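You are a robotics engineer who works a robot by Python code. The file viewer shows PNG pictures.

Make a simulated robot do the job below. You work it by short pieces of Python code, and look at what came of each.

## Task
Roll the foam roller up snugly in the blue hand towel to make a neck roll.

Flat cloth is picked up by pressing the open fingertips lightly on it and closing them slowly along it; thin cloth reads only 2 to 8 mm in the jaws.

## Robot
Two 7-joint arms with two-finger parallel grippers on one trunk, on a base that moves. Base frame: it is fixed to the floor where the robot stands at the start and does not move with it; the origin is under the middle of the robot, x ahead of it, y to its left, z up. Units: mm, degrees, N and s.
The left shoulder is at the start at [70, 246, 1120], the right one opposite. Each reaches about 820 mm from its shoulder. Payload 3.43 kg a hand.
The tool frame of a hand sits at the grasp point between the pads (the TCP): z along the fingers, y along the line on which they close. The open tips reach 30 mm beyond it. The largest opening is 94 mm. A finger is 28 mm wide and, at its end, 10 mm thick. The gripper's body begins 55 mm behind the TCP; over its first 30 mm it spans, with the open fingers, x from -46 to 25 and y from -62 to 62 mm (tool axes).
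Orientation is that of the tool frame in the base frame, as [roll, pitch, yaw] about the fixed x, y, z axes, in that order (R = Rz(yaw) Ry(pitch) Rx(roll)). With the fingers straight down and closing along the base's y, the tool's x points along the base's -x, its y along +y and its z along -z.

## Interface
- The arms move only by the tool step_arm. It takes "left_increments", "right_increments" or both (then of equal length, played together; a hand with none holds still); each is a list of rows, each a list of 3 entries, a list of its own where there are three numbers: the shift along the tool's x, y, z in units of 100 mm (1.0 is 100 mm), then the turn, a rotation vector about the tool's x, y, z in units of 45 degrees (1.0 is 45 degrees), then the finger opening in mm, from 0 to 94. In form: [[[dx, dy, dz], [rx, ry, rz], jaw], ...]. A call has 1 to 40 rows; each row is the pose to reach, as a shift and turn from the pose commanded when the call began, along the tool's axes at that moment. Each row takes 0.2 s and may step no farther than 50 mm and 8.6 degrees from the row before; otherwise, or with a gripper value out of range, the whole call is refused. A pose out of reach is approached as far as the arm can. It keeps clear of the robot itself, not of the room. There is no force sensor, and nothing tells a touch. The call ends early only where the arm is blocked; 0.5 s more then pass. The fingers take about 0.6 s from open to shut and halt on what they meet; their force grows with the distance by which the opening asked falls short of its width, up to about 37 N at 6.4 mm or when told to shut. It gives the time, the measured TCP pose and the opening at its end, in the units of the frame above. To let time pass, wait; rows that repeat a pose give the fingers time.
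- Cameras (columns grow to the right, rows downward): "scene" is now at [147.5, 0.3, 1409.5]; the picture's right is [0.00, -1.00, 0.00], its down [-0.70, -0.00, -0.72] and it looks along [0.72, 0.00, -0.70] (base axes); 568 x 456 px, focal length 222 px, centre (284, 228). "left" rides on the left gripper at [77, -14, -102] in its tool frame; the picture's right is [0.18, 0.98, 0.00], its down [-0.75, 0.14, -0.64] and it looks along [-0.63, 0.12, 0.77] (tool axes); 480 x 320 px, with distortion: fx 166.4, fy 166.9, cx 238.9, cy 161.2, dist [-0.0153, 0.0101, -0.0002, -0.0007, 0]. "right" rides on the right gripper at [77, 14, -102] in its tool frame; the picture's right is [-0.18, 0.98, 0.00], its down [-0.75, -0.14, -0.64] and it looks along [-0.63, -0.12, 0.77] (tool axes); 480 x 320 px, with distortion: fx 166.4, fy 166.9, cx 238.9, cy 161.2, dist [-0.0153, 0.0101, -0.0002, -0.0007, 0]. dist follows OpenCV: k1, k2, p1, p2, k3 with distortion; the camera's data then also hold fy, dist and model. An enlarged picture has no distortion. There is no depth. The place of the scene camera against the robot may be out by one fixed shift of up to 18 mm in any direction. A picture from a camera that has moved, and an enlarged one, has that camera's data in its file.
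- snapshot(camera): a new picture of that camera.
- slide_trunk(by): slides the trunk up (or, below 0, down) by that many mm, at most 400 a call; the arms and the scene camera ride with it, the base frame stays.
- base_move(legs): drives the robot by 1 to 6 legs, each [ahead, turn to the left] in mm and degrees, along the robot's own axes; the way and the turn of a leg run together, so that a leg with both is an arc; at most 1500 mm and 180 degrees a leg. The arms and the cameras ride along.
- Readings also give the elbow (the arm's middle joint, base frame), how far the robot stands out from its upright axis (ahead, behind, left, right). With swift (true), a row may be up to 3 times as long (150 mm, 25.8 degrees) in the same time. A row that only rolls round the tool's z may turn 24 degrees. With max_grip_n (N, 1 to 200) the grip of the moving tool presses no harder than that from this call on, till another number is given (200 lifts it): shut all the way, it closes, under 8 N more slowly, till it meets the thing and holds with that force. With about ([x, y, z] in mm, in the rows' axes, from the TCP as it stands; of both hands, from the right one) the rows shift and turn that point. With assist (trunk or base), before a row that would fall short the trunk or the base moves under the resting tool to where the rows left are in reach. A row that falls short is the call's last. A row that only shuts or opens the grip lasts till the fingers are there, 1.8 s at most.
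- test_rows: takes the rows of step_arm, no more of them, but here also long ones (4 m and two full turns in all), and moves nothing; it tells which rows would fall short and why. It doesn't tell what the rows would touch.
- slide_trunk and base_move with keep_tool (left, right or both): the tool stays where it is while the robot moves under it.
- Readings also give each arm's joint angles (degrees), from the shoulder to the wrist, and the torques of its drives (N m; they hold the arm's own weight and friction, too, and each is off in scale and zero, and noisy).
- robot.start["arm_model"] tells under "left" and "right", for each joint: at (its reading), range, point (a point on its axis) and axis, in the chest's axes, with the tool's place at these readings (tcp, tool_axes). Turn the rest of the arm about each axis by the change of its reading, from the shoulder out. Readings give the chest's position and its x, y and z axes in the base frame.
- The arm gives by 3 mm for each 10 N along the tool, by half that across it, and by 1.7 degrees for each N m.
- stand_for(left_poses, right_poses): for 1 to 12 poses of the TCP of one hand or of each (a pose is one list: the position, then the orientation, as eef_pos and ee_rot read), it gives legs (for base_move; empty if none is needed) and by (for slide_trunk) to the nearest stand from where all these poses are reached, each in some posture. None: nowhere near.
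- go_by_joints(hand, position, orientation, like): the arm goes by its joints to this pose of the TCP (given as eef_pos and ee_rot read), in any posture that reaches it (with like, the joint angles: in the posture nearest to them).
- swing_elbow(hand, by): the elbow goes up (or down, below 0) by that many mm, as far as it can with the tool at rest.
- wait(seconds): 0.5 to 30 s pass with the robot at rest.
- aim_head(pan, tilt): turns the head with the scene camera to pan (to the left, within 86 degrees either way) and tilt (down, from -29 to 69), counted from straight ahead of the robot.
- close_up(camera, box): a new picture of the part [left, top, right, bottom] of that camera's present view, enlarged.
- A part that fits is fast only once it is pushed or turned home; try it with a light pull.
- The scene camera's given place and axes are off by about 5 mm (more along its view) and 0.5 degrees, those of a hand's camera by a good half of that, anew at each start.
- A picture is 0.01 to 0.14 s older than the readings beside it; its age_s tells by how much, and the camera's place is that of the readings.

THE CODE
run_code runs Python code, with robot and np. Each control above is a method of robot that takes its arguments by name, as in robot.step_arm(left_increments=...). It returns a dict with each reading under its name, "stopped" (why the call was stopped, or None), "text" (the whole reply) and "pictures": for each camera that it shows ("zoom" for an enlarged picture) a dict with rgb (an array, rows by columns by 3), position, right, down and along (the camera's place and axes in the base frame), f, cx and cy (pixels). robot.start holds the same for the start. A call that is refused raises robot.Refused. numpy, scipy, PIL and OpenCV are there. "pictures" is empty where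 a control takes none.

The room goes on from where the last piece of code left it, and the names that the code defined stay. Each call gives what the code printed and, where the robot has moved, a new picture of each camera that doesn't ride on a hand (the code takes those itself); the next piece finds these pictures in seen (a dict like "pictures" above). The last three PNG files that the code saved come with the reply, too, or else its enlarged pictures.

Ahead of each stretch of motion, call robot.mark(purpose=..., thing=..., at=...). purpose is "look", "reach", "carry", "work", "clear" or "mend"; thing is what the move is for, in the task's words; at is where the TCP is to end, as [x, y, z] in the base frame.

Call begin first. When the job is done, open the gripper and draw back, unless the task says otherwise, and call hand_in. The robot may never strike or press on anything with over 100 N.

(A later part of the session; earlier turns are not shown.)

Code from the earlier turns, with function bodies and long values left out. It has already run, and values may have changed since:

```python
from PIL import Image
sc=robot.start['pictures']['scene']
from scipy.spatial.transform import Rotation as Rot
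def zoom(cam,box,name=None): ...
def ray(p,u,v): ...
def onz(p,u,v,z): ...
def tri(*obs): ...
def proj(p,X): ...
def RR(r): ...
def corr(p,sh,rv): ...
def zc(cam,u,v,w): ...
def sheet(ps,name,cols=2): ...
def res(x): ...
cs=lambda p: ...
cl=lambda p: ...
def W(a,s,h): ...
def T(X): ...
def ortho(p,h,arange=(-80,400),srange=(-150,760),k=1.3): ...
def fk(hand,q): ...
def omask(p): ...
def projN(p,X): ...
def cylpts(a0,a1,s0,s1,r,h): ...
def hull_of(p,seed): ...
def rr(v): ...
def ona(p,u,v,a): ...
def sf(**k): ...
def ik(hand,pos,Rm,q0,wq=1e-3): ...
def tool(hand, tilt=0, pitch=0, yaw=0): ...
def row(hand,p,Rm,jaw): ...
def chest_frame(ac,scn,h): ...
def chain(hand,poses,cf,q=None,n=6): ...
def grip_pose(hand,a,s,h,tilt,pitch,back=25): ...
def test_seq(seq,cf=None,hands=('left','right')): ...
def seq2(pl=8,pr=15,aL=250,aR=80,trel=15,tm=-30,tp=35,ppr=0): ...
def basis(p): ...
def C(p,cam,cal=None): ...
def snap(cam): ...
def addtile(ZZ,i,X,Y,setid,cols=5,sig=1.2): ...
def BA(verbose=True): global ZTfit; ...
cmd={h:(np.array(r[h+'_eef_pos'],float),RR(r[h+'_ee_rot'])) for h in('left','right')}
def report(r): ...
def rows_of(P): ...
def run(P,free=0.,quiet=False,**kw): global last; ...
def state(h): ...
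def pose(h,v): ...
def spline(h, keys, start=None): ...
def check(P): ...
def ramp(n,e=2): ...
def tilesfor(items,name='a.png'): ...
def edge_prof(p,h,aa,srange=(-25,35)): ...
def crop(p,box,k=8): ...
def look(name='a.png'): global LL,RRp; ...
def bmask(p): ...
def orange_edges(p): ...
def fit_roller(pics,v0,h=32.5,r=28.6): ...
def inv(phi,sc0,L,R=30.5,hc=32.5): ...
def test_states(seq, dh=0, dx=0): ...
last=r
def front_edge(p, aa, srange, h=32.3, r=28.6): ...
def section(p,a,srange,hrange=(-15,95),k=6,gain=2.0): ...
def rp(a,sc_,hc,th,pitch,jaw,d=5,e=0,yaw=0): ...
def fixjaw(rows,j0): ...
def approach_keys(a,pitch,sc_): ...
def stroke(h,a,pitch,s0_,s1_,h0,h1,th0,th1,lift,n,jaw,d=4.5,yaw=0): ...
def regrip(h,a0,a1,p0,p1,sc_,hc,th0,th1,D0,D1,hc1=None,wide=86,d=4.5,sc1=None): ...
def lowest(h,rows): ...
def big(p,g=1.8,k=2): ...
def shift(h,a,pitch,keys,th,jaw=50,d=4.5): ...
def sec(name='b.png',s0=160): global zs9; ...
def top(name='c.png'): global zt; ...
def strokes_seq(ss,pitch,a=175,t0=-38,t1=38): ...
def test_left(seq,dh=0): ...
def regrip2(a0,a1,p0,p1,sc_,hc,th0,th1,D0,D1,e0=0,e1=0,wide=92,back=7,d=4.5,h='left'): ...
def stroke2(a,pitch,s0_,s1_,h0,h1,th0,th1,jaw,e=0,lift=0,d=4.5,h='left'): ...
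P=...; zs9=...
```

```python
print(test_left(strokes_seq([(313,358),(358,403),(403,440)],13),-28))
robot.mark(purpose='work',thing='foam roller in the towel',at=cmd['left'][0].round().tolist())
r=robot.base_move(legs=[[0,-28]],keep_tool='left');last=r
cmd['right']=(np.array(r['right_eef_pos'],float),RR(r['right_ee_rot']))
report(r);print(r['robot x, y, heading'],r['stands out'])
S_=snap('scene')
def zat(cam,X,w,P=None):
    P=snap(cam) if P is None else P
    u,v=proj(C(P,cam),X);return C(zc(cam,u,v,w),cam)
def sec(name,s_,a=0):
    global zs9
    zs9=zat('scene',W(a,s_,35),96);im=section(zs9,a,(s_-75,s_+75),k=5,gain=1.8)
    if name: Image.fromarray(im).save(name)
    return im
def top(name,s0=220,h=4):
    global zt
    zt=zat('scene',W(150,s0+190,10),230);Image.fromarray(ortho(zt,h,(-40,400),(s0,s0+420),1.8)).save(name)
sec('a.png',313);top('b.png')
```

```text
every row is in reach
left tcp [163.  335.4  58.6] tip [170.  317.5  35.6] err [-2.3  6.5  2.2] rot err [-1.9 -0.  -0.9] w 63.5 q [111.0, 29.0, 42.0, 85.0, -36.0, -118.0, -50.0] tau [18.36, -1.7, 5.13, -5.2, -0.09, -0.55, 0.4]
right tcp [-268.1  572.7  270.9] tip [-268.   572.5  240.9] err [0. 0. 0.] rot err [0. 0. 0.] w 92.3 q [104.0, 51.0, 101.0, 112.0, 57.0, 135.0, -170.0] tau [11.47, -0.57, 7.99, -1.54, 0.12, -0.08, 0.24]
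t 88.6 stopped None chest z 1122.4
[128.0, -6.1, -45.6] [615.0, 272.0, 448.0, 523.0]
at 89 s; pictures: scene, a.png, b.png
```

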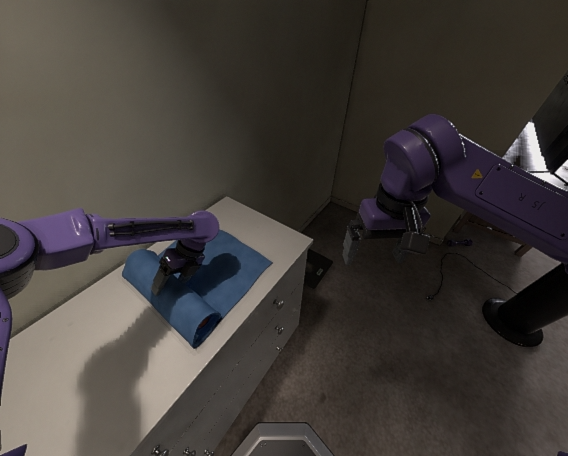

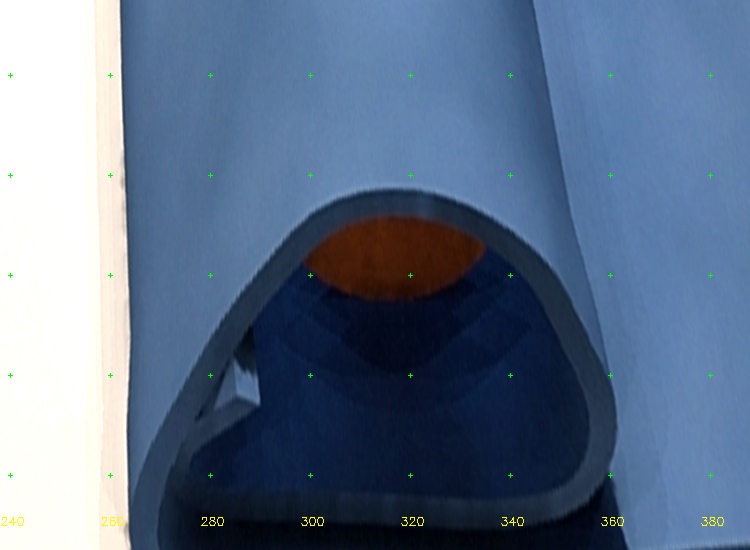

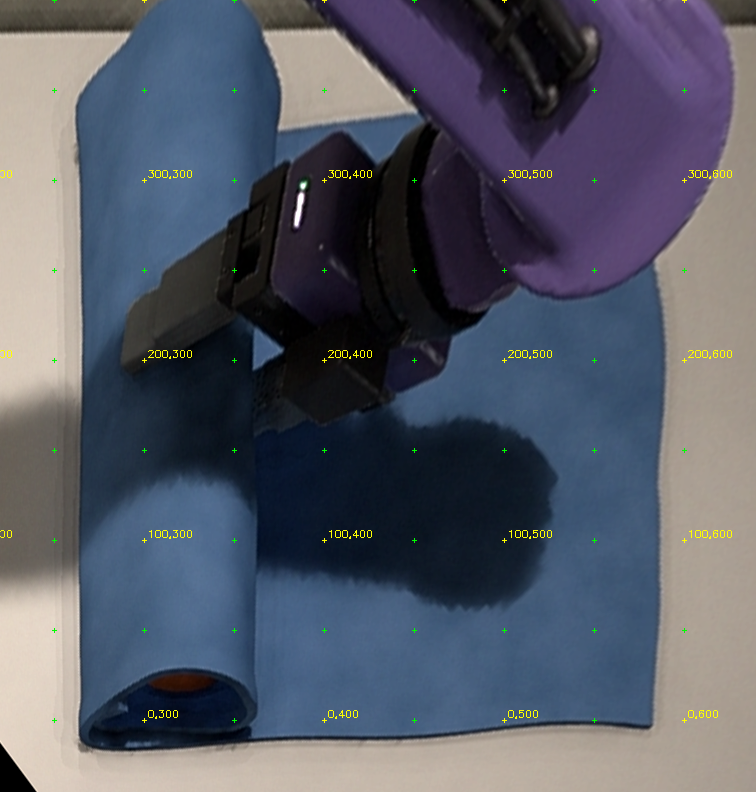

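```python
cmd['left']=(np.array(r['left_eef_pos'],float)-[0,0,1],RR(r['left_ee_rot']))
v=state('left');print(v.round(1))
P={'left':spline('left',[(1,v+[0,0,-1.5,-1,0,.3,0]),(2,v+[0,-2,-3,-2,0,.6,0]),(7,v+[0,-24,-3,-2,0,.9,0]),(8,v+[0,-25,-3,-2,0,.9,0])])}
print(lowest('left',P['left']))
if check(P):
    robot.mark(purpose='mend',thing='foam roller in the towel',at=P['left'][-1][0].round().tolist())
    r=run(P);sec('a.png',313,-6);top('b.png');look('c.png')
```

```text
[170.  317.5  34.6  38.1  13.   -0.9  51. ]
[np.float64(7.5), np.float64(6.6), np.float64(6.6), np.float64(6.6), np.float64(6.6), np.float64(6.6), np.float64(6.6), np.float64(6.6)]
left 8 rows, max step [5.6 1. ]
every row is in reach
left tcp [162.4 309.4  56.2] tip [169.1 292.1  32.6] err [-0.8 -0.3  1. ] rot err [ 0.1 -0.2  0.2] w 63.5 q [114.0, 34.0, 41.0, 92.0, -39.0, -114.0, -48.0] tau [16.64, -2.01, 4.8, -4.39, -0.07, -0.49, 0.39]
right tcp [-268.1  572.7  271. ] tip [-268.   572.5  241. ] err [0.  0.  0.1] rot err [0. 0. 0.] w 92.3 q [104.0, 51.0, 101.0, 112.0, 57.0, 135.0, -170.0] tau [11.45, -0.64, 7.94, -1.5, 0.06, 0.1, 0.14]
t 90.4 stopped None chest z 1122.4
["left joints allow a turn about the tool's z of: [160.0, -270.0]"]
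at 90 s; pictures: scene, a.png, b.png, c.png
```

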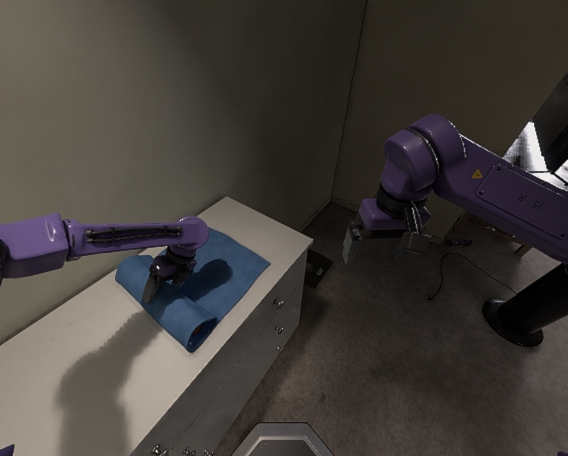

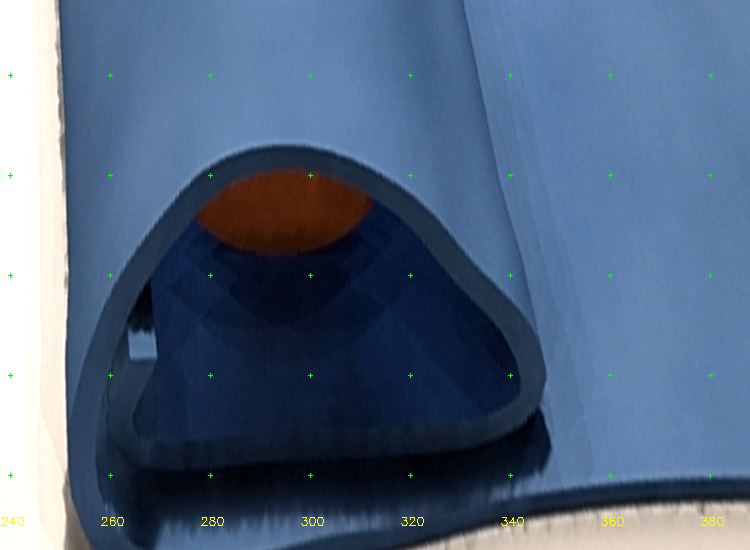

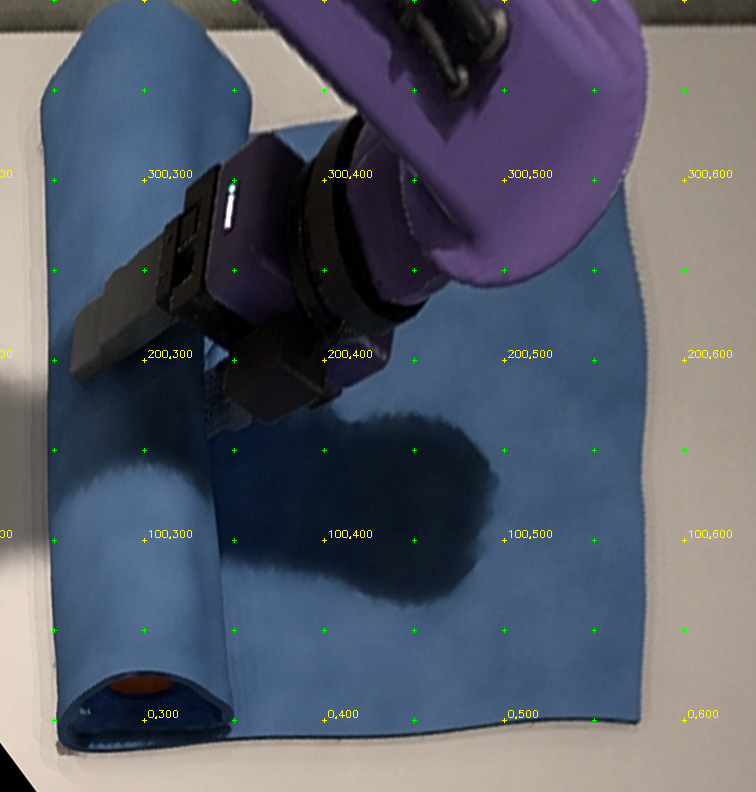

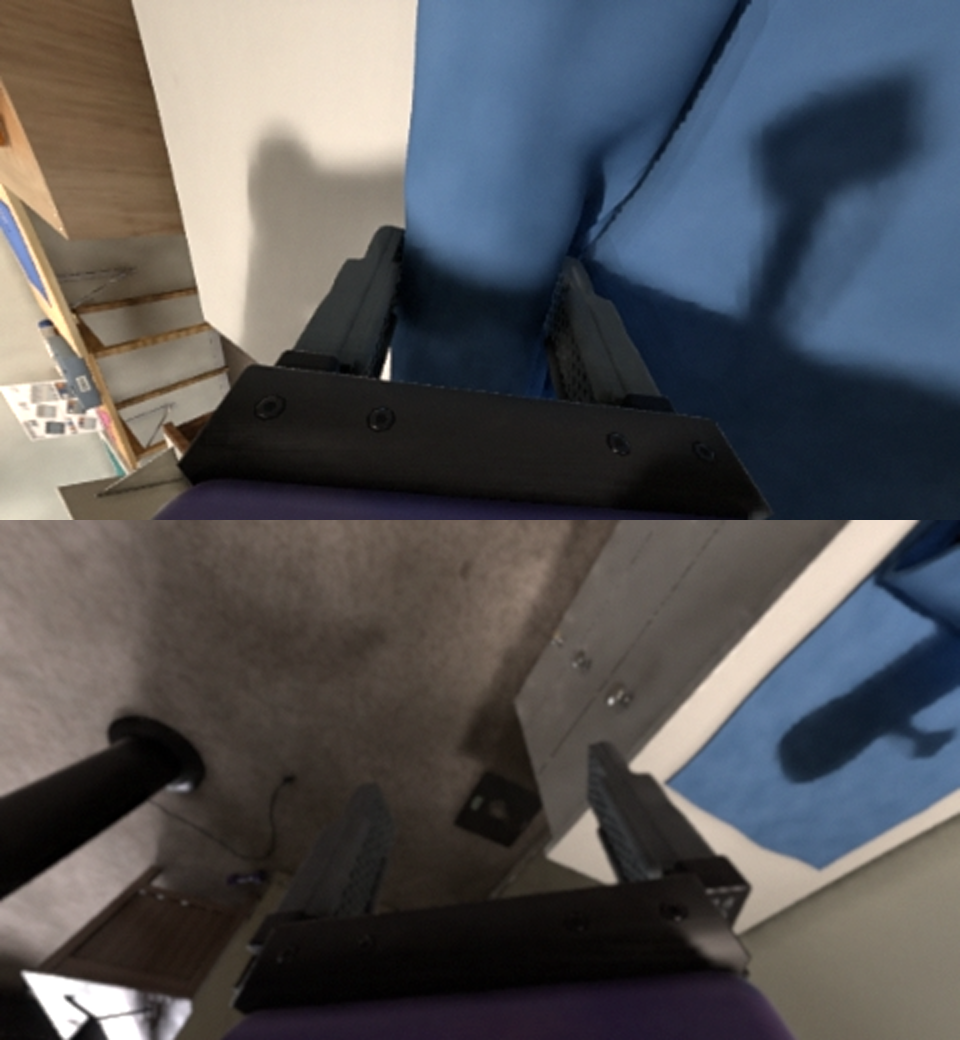

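```python
G=dict(s=295.3,hc=37,th=36,D=63.6,e=0,a=170,pitch=13)
def cycle(adv,hc1,D1,th0=-38,th1=40,press=.7,lift=0,a1=None,wide=94,back=9,look_mid=False,pitch=None):
    a1=G['a'] if a1 is None else a1;pitch=G['pitch'] if pitch is None else pitch
    ee=lambda w:-1.6 if round((w-57.3)/3.2)%2 else 0.
    P={'left':regrip2(G['a'],a1,G['pitch'],pitch,G['s'],G['hc'],G['th'],th0,G['D'],D1,G['e'],ee(D1),wide=wide,back=back)}
    if not check(P): return False
    robot.mark(purpose='reach',thing='foam roller in the towel',at=P['left'][-1][0].round().tolist())
    r=run(P,quiet=True);w=r['left_width'];print('grip',w,'err',(T(r['left_eef_pos'])-T(cmd['left'][0])).round(1))
    G.update(a=a1,pitch=pitch,th=th0,D=w,e=ee(w))
    ims=[sec(None,G['s'],-3)]
    if not 60<w<90: sheet(ims,'a.png');return False
    P={'left':stroke2(a1,pitch,G['s'],G['s']+adv,G['hc']-press,hc1-press,th0,th1,D1-16,G['e'],lift)}
    if not check(P): sheet(ims,'a.png');return False
    robot.mark(purpose='work',thing='foam roller in the towel',at=P['left'][-1][0].round().tolist())
    r=run(P,quiet=True);print('end',r['left_width'],'err',(T(r['left_eef_pos'])-T(cmd['left'][0])).round(1),r['left_joint angles'],r['left_joint torques'][:2],r['t'])
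    G.update(s=G['s']+adv,hc=hc1,th=th1)
    ims.append(sec(None,G['s'],-3));sheet(ims,'a.png',1);top('b.png',G['s']-90)
    return True
cycle(46,37.3,66.8,th0=-36)
```

```text
left 13 rows, max step [6.6 7.7]
every row is in reach
["left joints allow a turn about the tool's z of: [100.0, -240.0]"]
grip 63.1 err [-1.4 -1.3  1.1]
left 11 rows, max step [7.9 7.6]
every row is in reach
["left joints allow a turn about the tool's z of: [150.0, -240.0]"]
end 63.6 err [-2.4 -1.   0.2] [109.2, 22.1, 39.8, 76.8, -30.9, -118.0, -51.7] [17.64, -1.62] 97.8
at 98 s; pictures: scene, a.png, b.png
```

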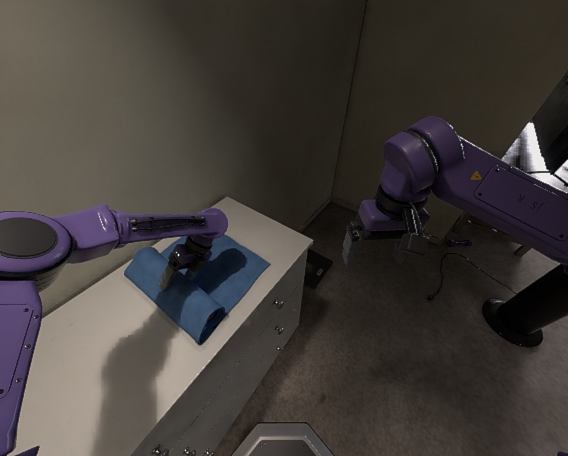

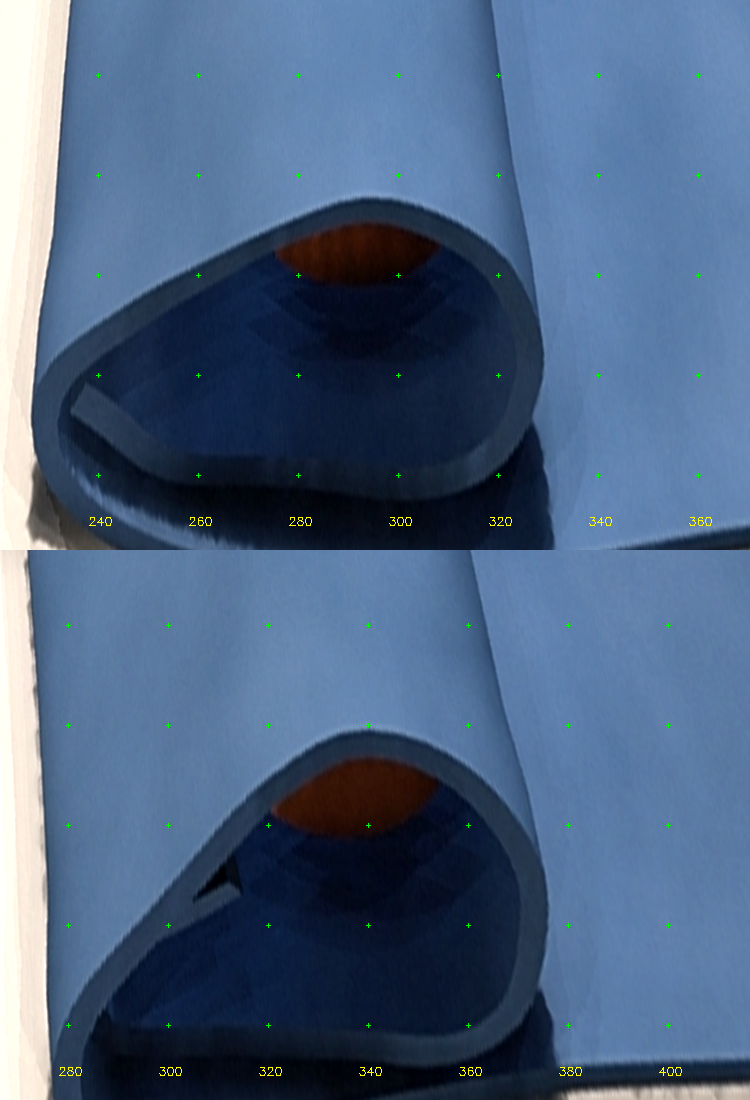

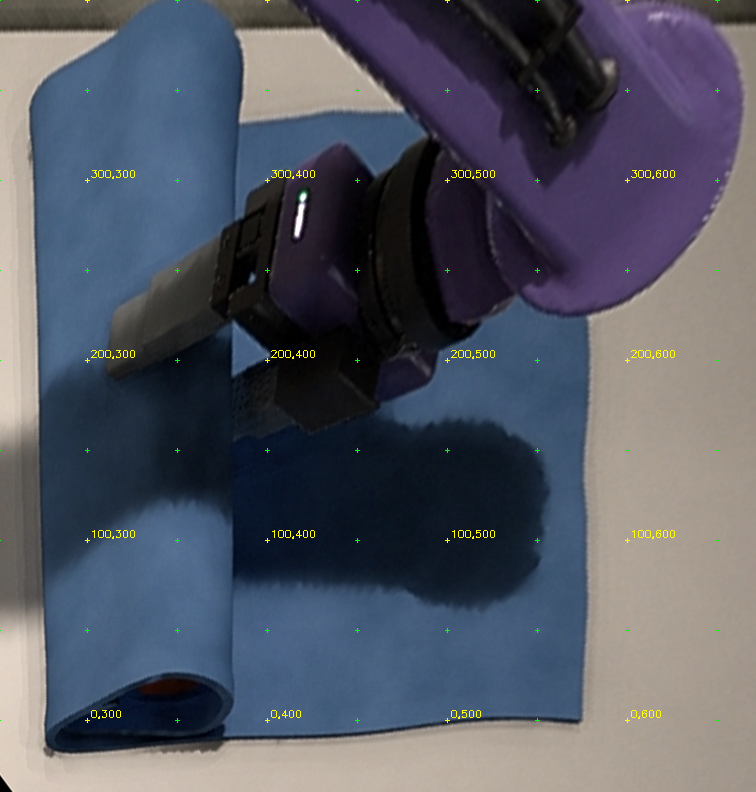

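```python
def strokeR(a,pitch,s0_,s1_,h0,h1,th0,th1,jaw,e=0,d=4.5,h='left'):
    n=int(np.ceil(abs(th1-th0)/7.6+1))
    return [pose(h,rp(a,s0_+(s1_-s0_)*u,h0+(h1-h0)*u,th0+(th1-th0)*u,pitch,jaw,d,e)) for u in ramp(n,1.5)]
def regrip3(a0,a1,p0,p1,sc_,hc,th0,th1,D0,D1,e0=0,e1=0,wide=94,back=9,d=4.5,h='left',sc1=None):
    sc1=sc_ if sc1 is None else sc1
    rows=[(cmd[h][0],cmd[h][1],min(94,D0+7))]
    n=max(8,int(np.ceil(abs(th0-th1)/7.9+1.5)));U=ramp(n,2)
    for i,u in enumerate(U):
        th=th0+(th1-th0)*u
        w=min(94,np.interp(i,[0,1,2,n-4,n-3,n-2,n-1],[D0+13,min(wide,D0+20),wide,wide,min(wide,D1+21),D1+14,D1+7]))
        lo=np.clip((abs(th)-10)/25,0,1);D=D0+(D1-D0)*u
        e=e0+(e1-e0)*u-np.sign(th)*lo*max(0,(w-D)/2-4.5)
        dd=d-np.interp(i,[-1,1.5,n-3.5,n-1],[0,back,back,0])
        rows.append(pose(h,rp(a0+(a1-a0)*u,sc_+(sc1-sc_)*u,hc,th,p0+(p1-p0)*u,w,dd,e)))
    out=[];j=0
    for p,Rm,w in rows:
        if abs(w-j)>=3.2: j=w
        out.append((p,Rm,j))
    out.append((out[-1][0],out[-1][1],D1-16))
    return out
seq=[]
for s0_,s1_ in [(341,280),(280,232),(232,170),(170,140),(140,190)]:
    seq+=[(rp(170,s0_,37,40,13,70),None),(rp(170,(s0_+s1_)/2,37,0,13,70),None),(rp(170,s1_,37,-38,13,70),None),(rp(170,s1_,37,0,13,70),None)]
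print(test_left(seq))
P={'left':strokeR(170,13,341.3,280,37,38.5,40,-36,50.8)}
if check(P):
    robot.mark(purpose='mend',thing='foam roller in the towel',at=P['left'][-1][0].round().tolist())
    r=run(P);ims=[sec(None,280,-3)]
    P={'left':regrip3(170,170,13,13,280,38,-36,40,63.6,63.6)}
    if check(P):
        robot.mark(purpose='mend',thing='foam roller in the towel',at=P['left'][-1][0].round().tolist())
        r=run(P);ims.append(sec(None,280,-3));top('b.png',190)
    sheet(ims,'a.png',1)
```

```text
every row is in reach
left 11 rows, max step [9.4 7.6]
every row is in reach
left tcp [164.1 265.2  59.9] tip [170.8 282.3  36.2] err [ 0.9 -0.3  1.4] rot err [ 0.1 -0.3 -0. ] w 63.4 q [123.0, 106.0, 42.0, 133.0, -105.0, -57.0, -70.0] tau [6.5, -6.63, 7.23, 0.02, -0.2, 0.73, 0.44]
right tcp [-267.9  572.7  271. ] tip [-267.8  572.6  241. ] err [0.2 0.  0.1] rot err [0. 0. 0.] w 92.3 q [104.0, 51.0, 101.0, 112.0, 57.0, 135.0, -170.0] tau [11.93, -0.64, 7.99, -1.28, 0.02, 0.07, 0.16]
t 100.6 stopped None chest z 1123.5
["left joints allow a turn about the tool's z of: [100.0, -250.0]"]
left 14 rows, max step [6.5 7.3]
every row is in reach
left tcp [163.2 296.6  58.2] tip [170.  277.8  35.8] err [-0.1  0.7  1.3] rot err [ 0.1 -0.  -0. ] w 63.7 q [114.0, 34.0, 39.0, 92.0, -37.0, -118.0, -47.0] tau [16.25, -2.91, 5.62, -4.88, -0.07, -0.39, 0.4]
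right tcp [-268.1  572.6  271. ] tip [-267.9  572.4  241. ] err [ 0.  -0.1  0.1] rot err [0. 0. 0.] w 92.3 q [104.0, 51.0, 101.0, 112.0, 57.0, 135.0, -170.0] tau [12.03, -0.23, 7.77, -1.38, 0.06, 0.04, 0.13]
t 105.4 stopped None chest z 1123.2
["left joints allow a turn about the tool's z of: [160.0, -260.0]"]
at 105 s; pictures: scene, b.png, a.png
```

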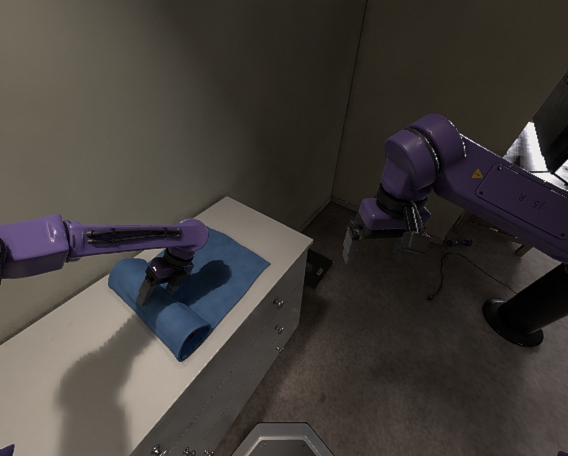

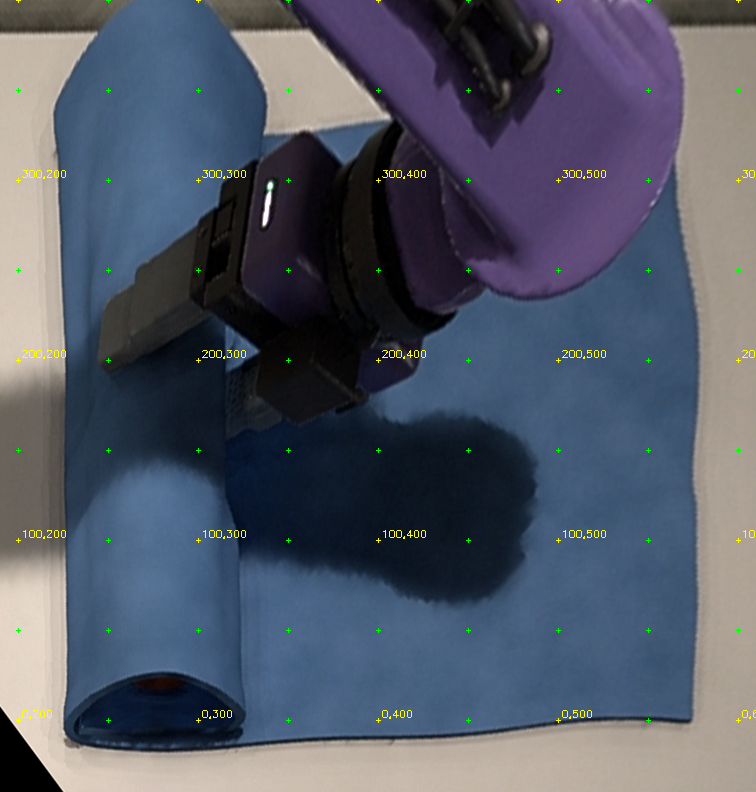

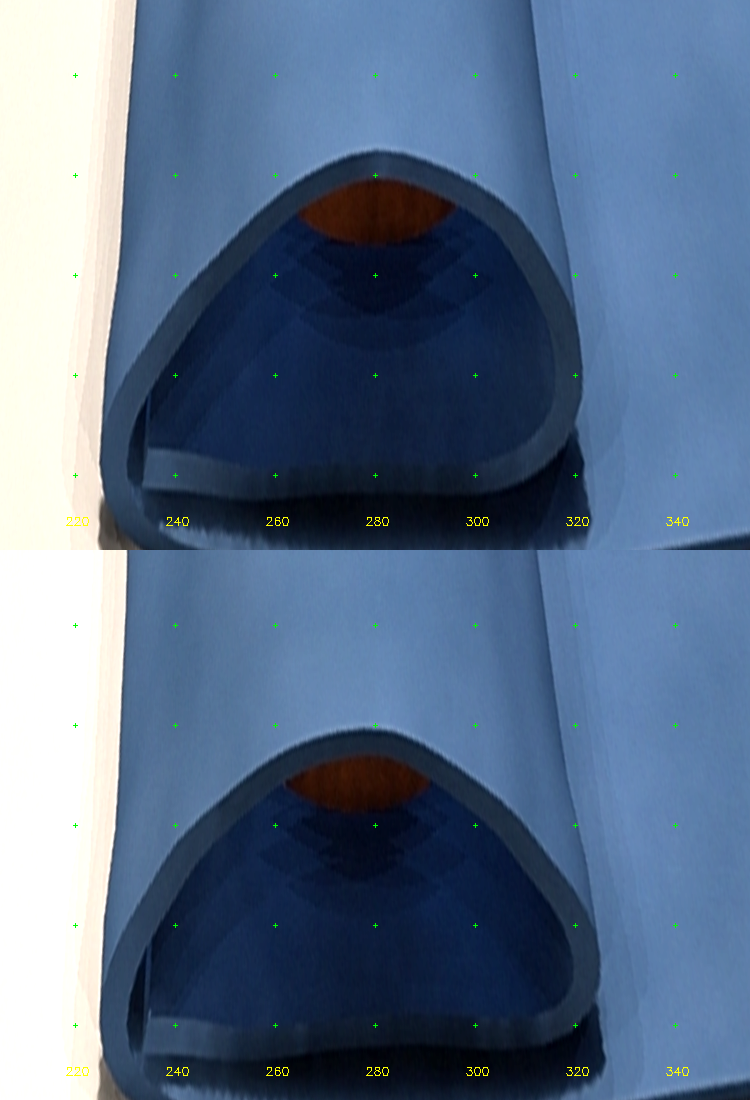

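```python
print('bottle',T(onz(C(sc,'scene'),90,250,902)).round())
robot.mark(purpose='mend',thing='foam roller in the towel',at=cmd['left'][0].round().tolist())
r=robot.base_move(legs=[[0,26]],keep_tool='left');last=r
cmd['right']=(np.array(r['right_eef_pos'],float),RR(r['right_ee_rot']))
report(r);print(r['robot x, y, heading'])
cmd['left']=(np.array(r['left_eef_pos'],float)-[0,0,.5],RR(r['left_ee_rot']))
v=state('left');print(v.round(1))
t=np.radians(v[3]);sc_=v[1]+4.5*np.sin(t);hc=v[2]+4.5*np.cos(t);print(sc_,hc)
sE=sc_-50
n=12;tgt=np.array(rp(170,sE,39,-41,13,47.6));rows=[]
for u in ramp(n,1.5):
    rows.append(pose('left',rp(v[0]+(170-v[0])*u,sc_+(sE-sc_)*u,hc+(39-hc)*u,v[3]+(-41-v[3])*u,v[4]+(13-v[4])*u,47.6,yaw=v[5]*(1-u))))
P={'left':rows}
if check(P):
    robot.mark(purpose='mend',thing='foam roller in the towel',at=P['left'][-1][0].round().tolist())
    r=run(P);ims=[sec(None,sE,-3)]
    P={'left':regrip3(170,170,13,13,sE,37.5,-41,42,63.6,63.6)}
    print(lowest('left',P['left']))
    if check(P):
        robot.mark(purpose='mend',thing='foam roller in the towel',at=P['left'][-1][0].round().tolist())
        r=run(P);ims.append(sec(None,sE,-3));top('b.png',140)
    sheet(ims,'a.png',1)
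```

```text
bottle [ 156. -387.   80.]
left tcp [164.  290.5  58.6] tip [170.6 271.7  36.2] err [ 0.7 -5.4  1.7] rot err [ 0.1 -0.1  0.4] w 63.7 q [97.0, -8.0, 52.0, 50.0, -34.0, -128.0, -61.0] tau [18.05, -0.7, 3.98, -5.59, -0.17, -0.25, 0.35]
right tcp [-76.8 475.2 271.7] tip [-76.8 475.  241.7] err [0. 0. 0.] rot err [0. 0. 0.] w 92.3 q [105.0, 51.0, 100.0, 112.0, 57.0, 135.0, -170.0] tau [11.43, -0.14, 7.58, -1.04, 0.13, 0.13, 0.09]
t 110.0 stopped None chest z 1124.7
[127.4, -6.4, -19.0]
[170.6 271.7  35.7  40.1  12.9   0.3  47.6]
274.549514116256 39.16457994027472
left 12 rows, max step [7.7 7.4]
every row is in reach
left tcp [163.3 209.3  58.6] tip [170.  228.4  36.5] err [0.1 0.6 1.3] rot err [ 0.  -0.2  0.2] w 63.7 q [95.0, 64.0, 66.0, 118.0, -102.0, -36.0, -75.0] tau [12.3, -1.08, 7.58, -1.22, -0.11, 0.8, 0.27]
right tcp [-76.9 475.4 271.6] tip [-76.9 475.1 241.6] err [-0.1  0.2 -0.1] rot err [ 0.  -0.1  0. ] w 92.3 q [105.0, 51.0, 100.0, 112.0, 57.0, 135.0, -170.0] tau [11.87, -0.34, 7.44, -1.12, 0.08, -0.01, 0.14]
t 113.0 stopped None chest z 1125.2
["left joints allow a turn about the tool's z of: [100.0, -250.0]"]
[np.float64(5.5), np.float64(8.0), np.float64(14.3), np.float64(19.4), np.float64(24.4), np.float64(30.2), np.float64(37.2), np.float64(36.2), np.float64(29.4), np.float64(23.6), np.float64(18.8), np.float64(13.7), np.float64(7.5), np.float64(3.8), np.float64(6.1)]
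left 15 rows, max step [6.9 7.3]
every row is in reach
left tcp [164.  242.4  55.7] tip [170.8 222.8  34.1] err [ 0.8  1.3 -0.2] rot err [0.2 0.1 0. ] w 63.1 q [102.0, 1.0, 49.0, 66.0, -36.0, -123.0, -59.0] tau [17.22, -0.33, 4.36, -5.26, 0.03, -0.25, 0.39]
right tcp [-77.2 475.1 271.8] tip [-77.2 474.9 241.8] err [-0.4 -0.1  0.1] rot err [0. 0. 0.] w 92.3 q [104.0, 51.0, 100.0, 112.0, 57.0, 134.0, -170.0] tau [11.55, -0.29, 7.73, -1.34, 0.03, 0.02, 0.2]
t 118.1 stopped None chest z 1124.7
["left joints allow a turn about the tool's z of: [140.0, -150.0]"]
at 118 s; pictures: scene, b.png, a.png
```

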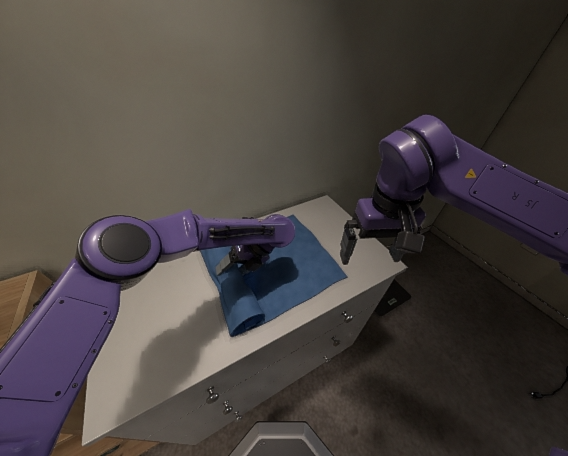

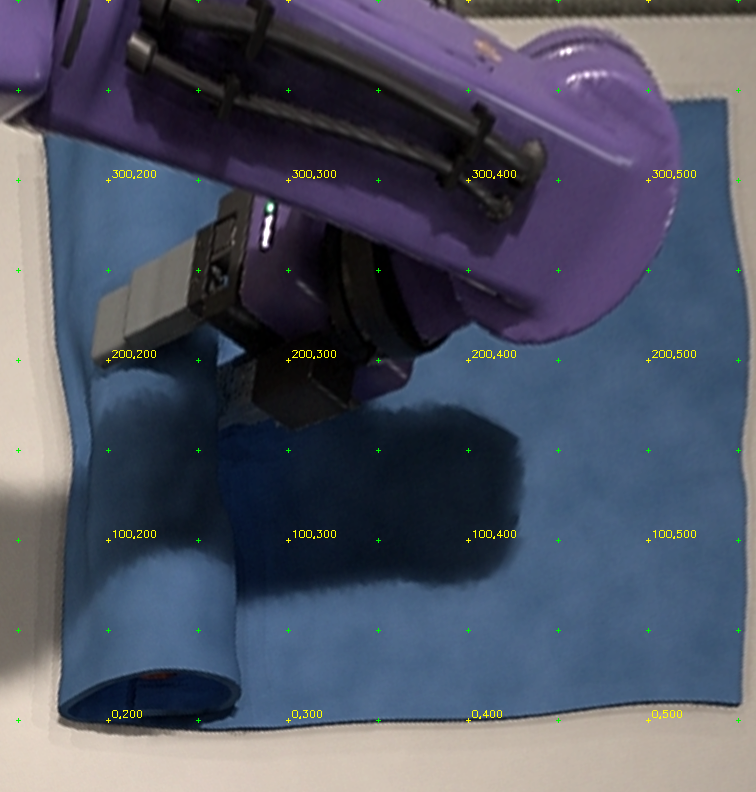

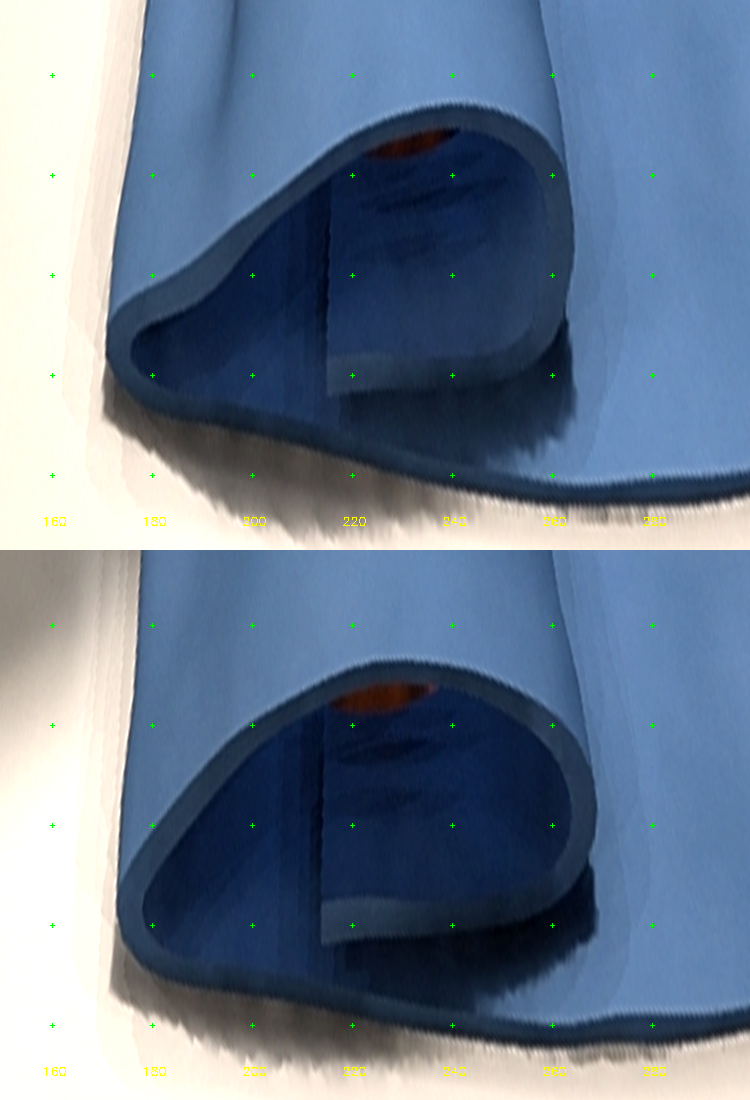

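```python
n=13;U=ramp(n,1.5)
rows=[pose('left',rp(170,224.5+(136-224.5)*np.interp(u,[0,.6,1],[0,.66,1]),37.5+np.interp(u,[0,.5,1],[0,4,7]),42-86*u,13,47.6,yaw=1.0*u)) for u in U]
P={'left':rows}
if check(P):
    robot.mark(purpose='mend',thing='foam roller in the towel',at=P['left'][-1][0].round().tolist())
    r=run(P);sec('a.png',146,3);top('b.png',70);look('c.png')
```

```text
left 13 rows, max step [11.2  7.2]
every row is in reach
left tcp [161.7 120.7  61.5] tip [168.8 140.8  40.4] err [-1.2  1.4 -0.4] rot err [ 0.1 -0.2  0.2] w 63.3 q [100.0, 84.0, 60.0, 125.0, -91.0, -32.0, -97.0] tau [10.23, -2.03, 7.69, -0.78, 0.16, 0.99, 0.3]
right tcp [-76.8 475.4 271.5] tip [-76.8 475.2 241.5] err [-0.   0.2 -0.2] rot err [ 0.  -0.1  0. ] w 92.3 q [105.0, 51.0, 100.0, 111.0, 57.0, 135.0, -170.0] tau [12.15, -0.32, 8.01, -1.44, 0.08, -0.04, 0.11]
t 121.2 stopped None chest z 1123.0
["left joints allow a turn about the tool's z of: [70.0, -270.0]"]
at 122 s; pictures: scene, a.png, b.png, c.png
```

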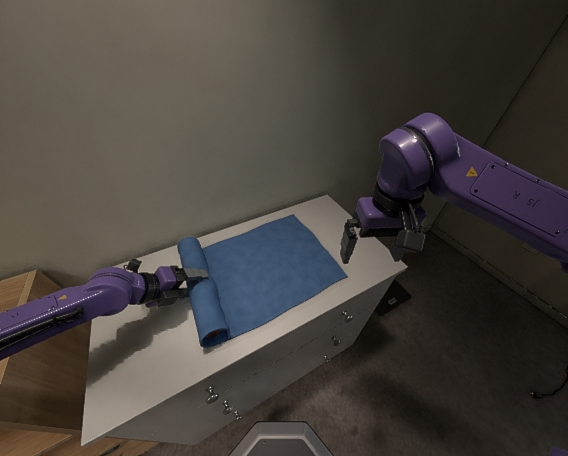

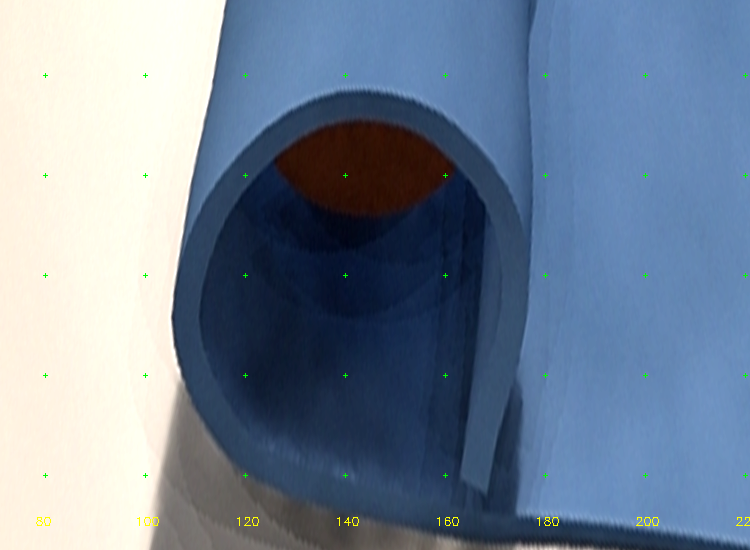

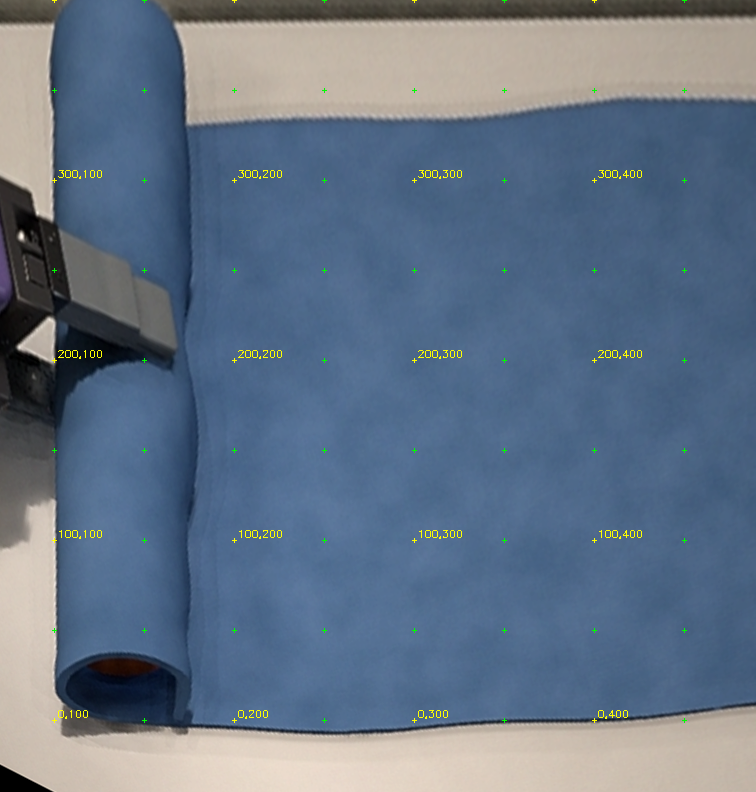

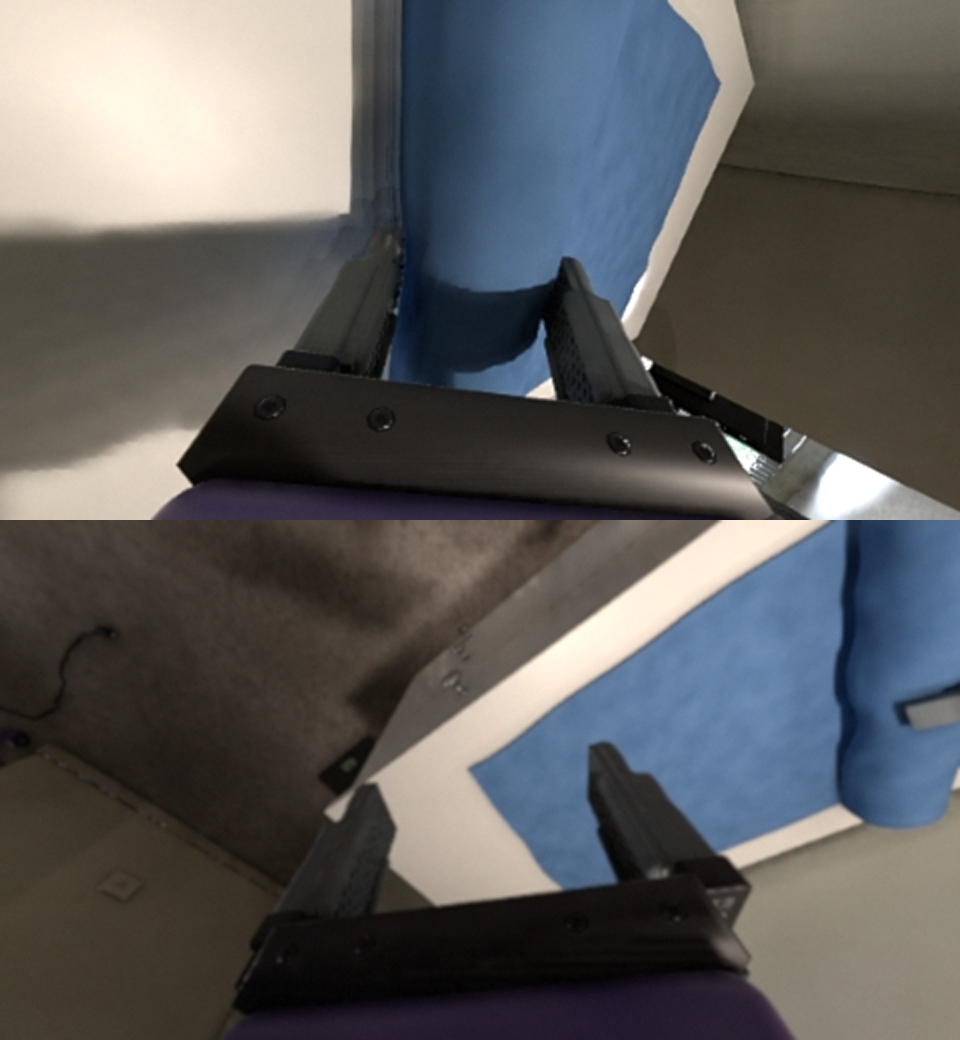

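```python
zr12=C(zoom('right',[380,0,480,160]),'right')
Image.fromarray(big(zr12,1.6,3)[:,300:1140]).save('a.png')
zs12=zat('scene',W(150,150,20),150)
sheet([ortho(zs12,8,(-20,370),(90,230),2.6),ortho(zr12,8,(-20,370),(90,230),2.6)],'b.png');print(T(zr12['position']),T(zs12['position']))
zs13=zat('scene',W(160,350,0),230);Image.fromarray(ortho(zs13,4,(-40,390),(90,600),1.9)).save('c.png')
```

```text
[-143.48651411  432.35879479  375.21631746] [-244.62456015  199.11111905  595.88309329]
at 122 s; pictures: a.png, b.png, c.png
```

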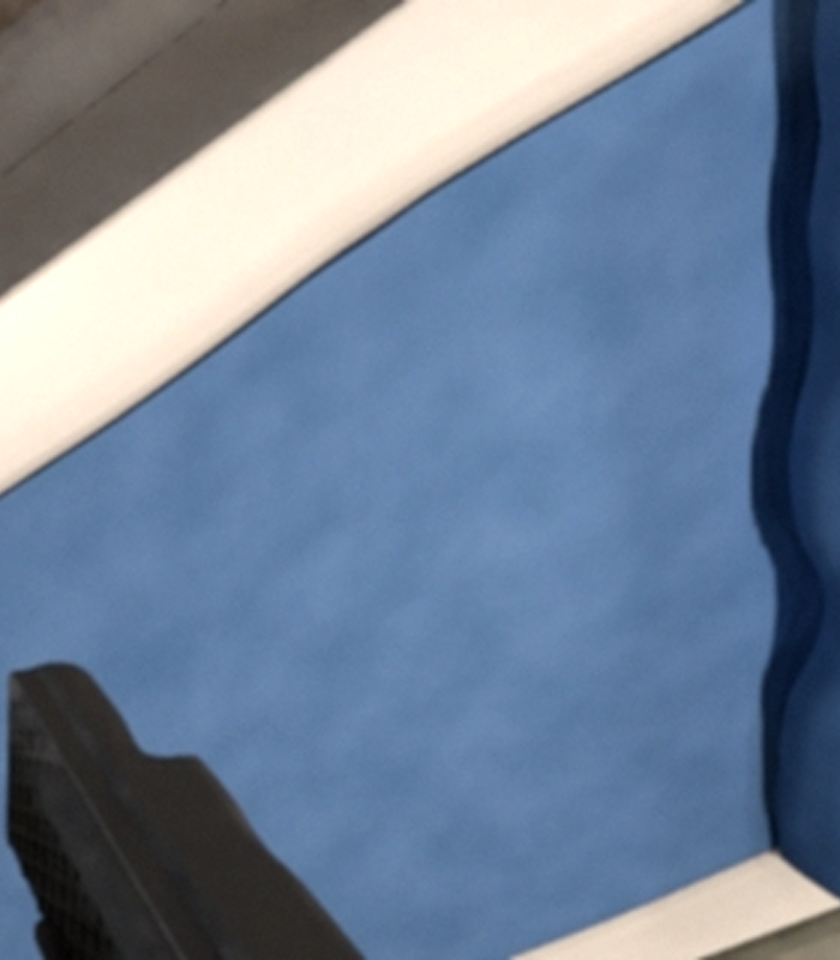

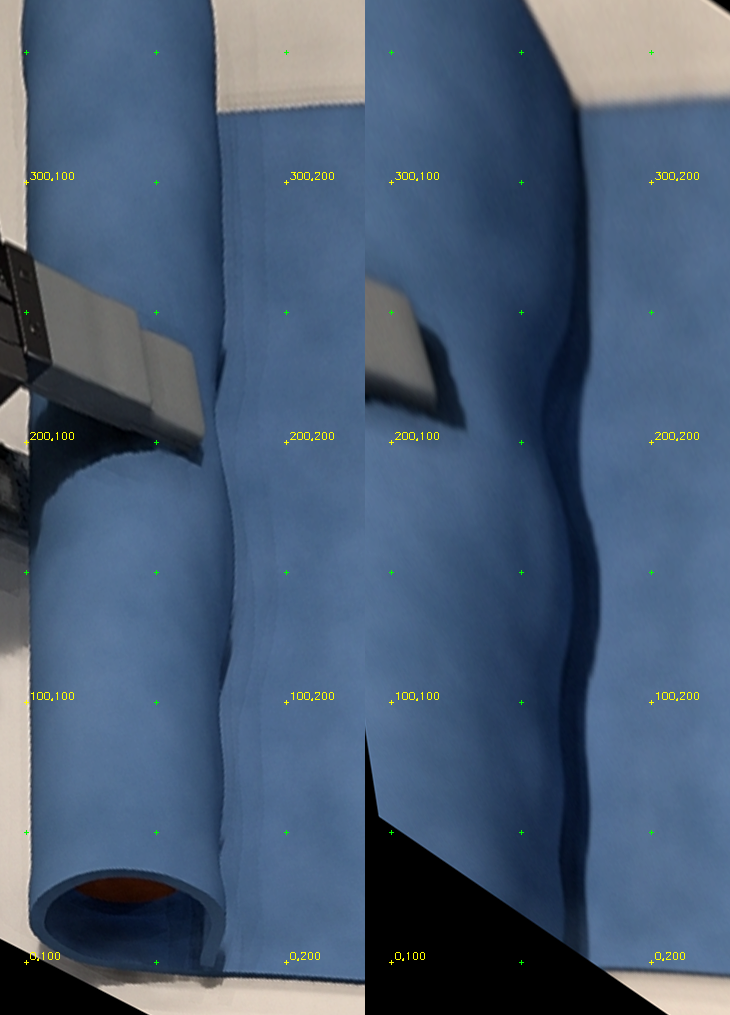

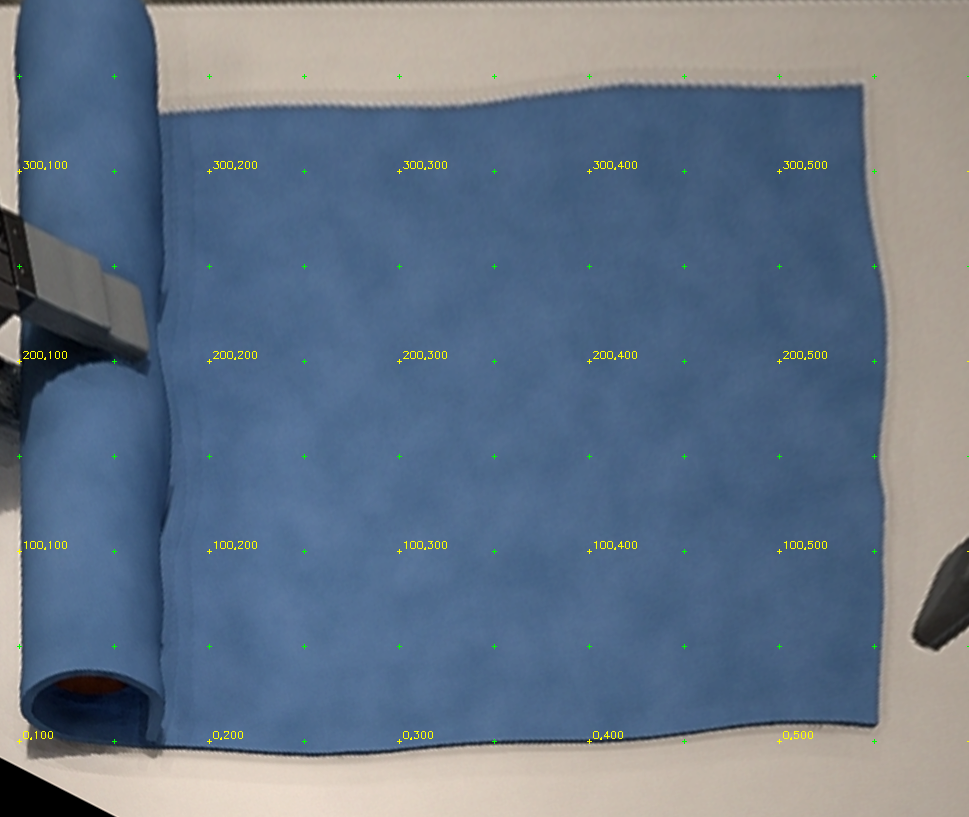

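```python
YAW=1.2
def rq(s,h,th,jaw,e=0,a=None,pitch=13,d=4.5): return pose('left',rp(170+(s-136)*np.sin(np.radians(YAW)) if a is None else a,s,h,th,pitch,jaw,d,e,yaw=YAW))
rowsA=[rq(133,44,-44,47.6),rq(129,42.5,-44,47.6),rq(127,38.5,-44,47.6),rq(127,34.5,-44,47.6)]
def tuck(phi): 
    return rq(127+30.6*np.radians(phi)+np.interp(phi,[8,27,45],[0,5,7]),np.interp(phi,[0,12,27,45,65,86],[34,35,39,40,39.5,37.3]),-44+phi,47.6)
rowsB=[tuck(p) for p in (3,9,16,23,30,37,44,49)]
P={'left':rowsA+rowsB};print(lowest('left',P['left']))
if check(P):
    robot.mark(purpose='work',thing='foam roller in the towel',at=P['left'][-1][0].round().tolist())
    r=run(P);sec('a.png',165,-1)
    zr12=C(zoom('right',[380,0,480,160]),'right');zs12=zat('scene',W(150,170,20),150)
    sheet([ortho(zs12,8,(-20,370),(110,250),2.6),ortho(zr12,8,(-20,370),(110,250),2.6)],'b.png');look('c.png')
```

```text
[np.float64(11.7), np.float64(10.2), np.float64(6.2), np.float64(2.2), np.float64(3.3), np.float64(6.6), np.float64(11.7), np.float64(17.7), np.float64(23.4), np.float64(28.4), np.float64(33.6), np.float64(30.1)]
left 12 rows, max step [8.9 7. ]
every row is in reach
left tcp [163.9 163.9  64.9] tip [170.5 161.1  35.8] err [0.  1.4 0.4] rot err [ 0.2 -0.   0.1] w 63.3 q [109.0, 44.0, 59.0, 109.0, -70.0, -89.0, -62.0] tau [14.77, -2.1, 7.63, -3.78, -0.09, -0.11, 0.31]
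right tcp [-77.  475.1 271.7] tip [-76.9 474.9 241.7] err [-0.2 -0.1  0. ] rot err [-0.1  0.1  0.1] w 92.3 q [104.0, 51.0, 100.0, 112.0, 57.0, 134.0, -170.0] tau [11.55, 0.36, 7.79, -1.44, 0.09, -0.02, 0.14]
t 124.8 stopped None chest z 1125.6
["left joints allow a turn about the tool's z of: [110.0, -300.0]"]
at 125 s; pictures: scene, a.png, b.png, c.png
```

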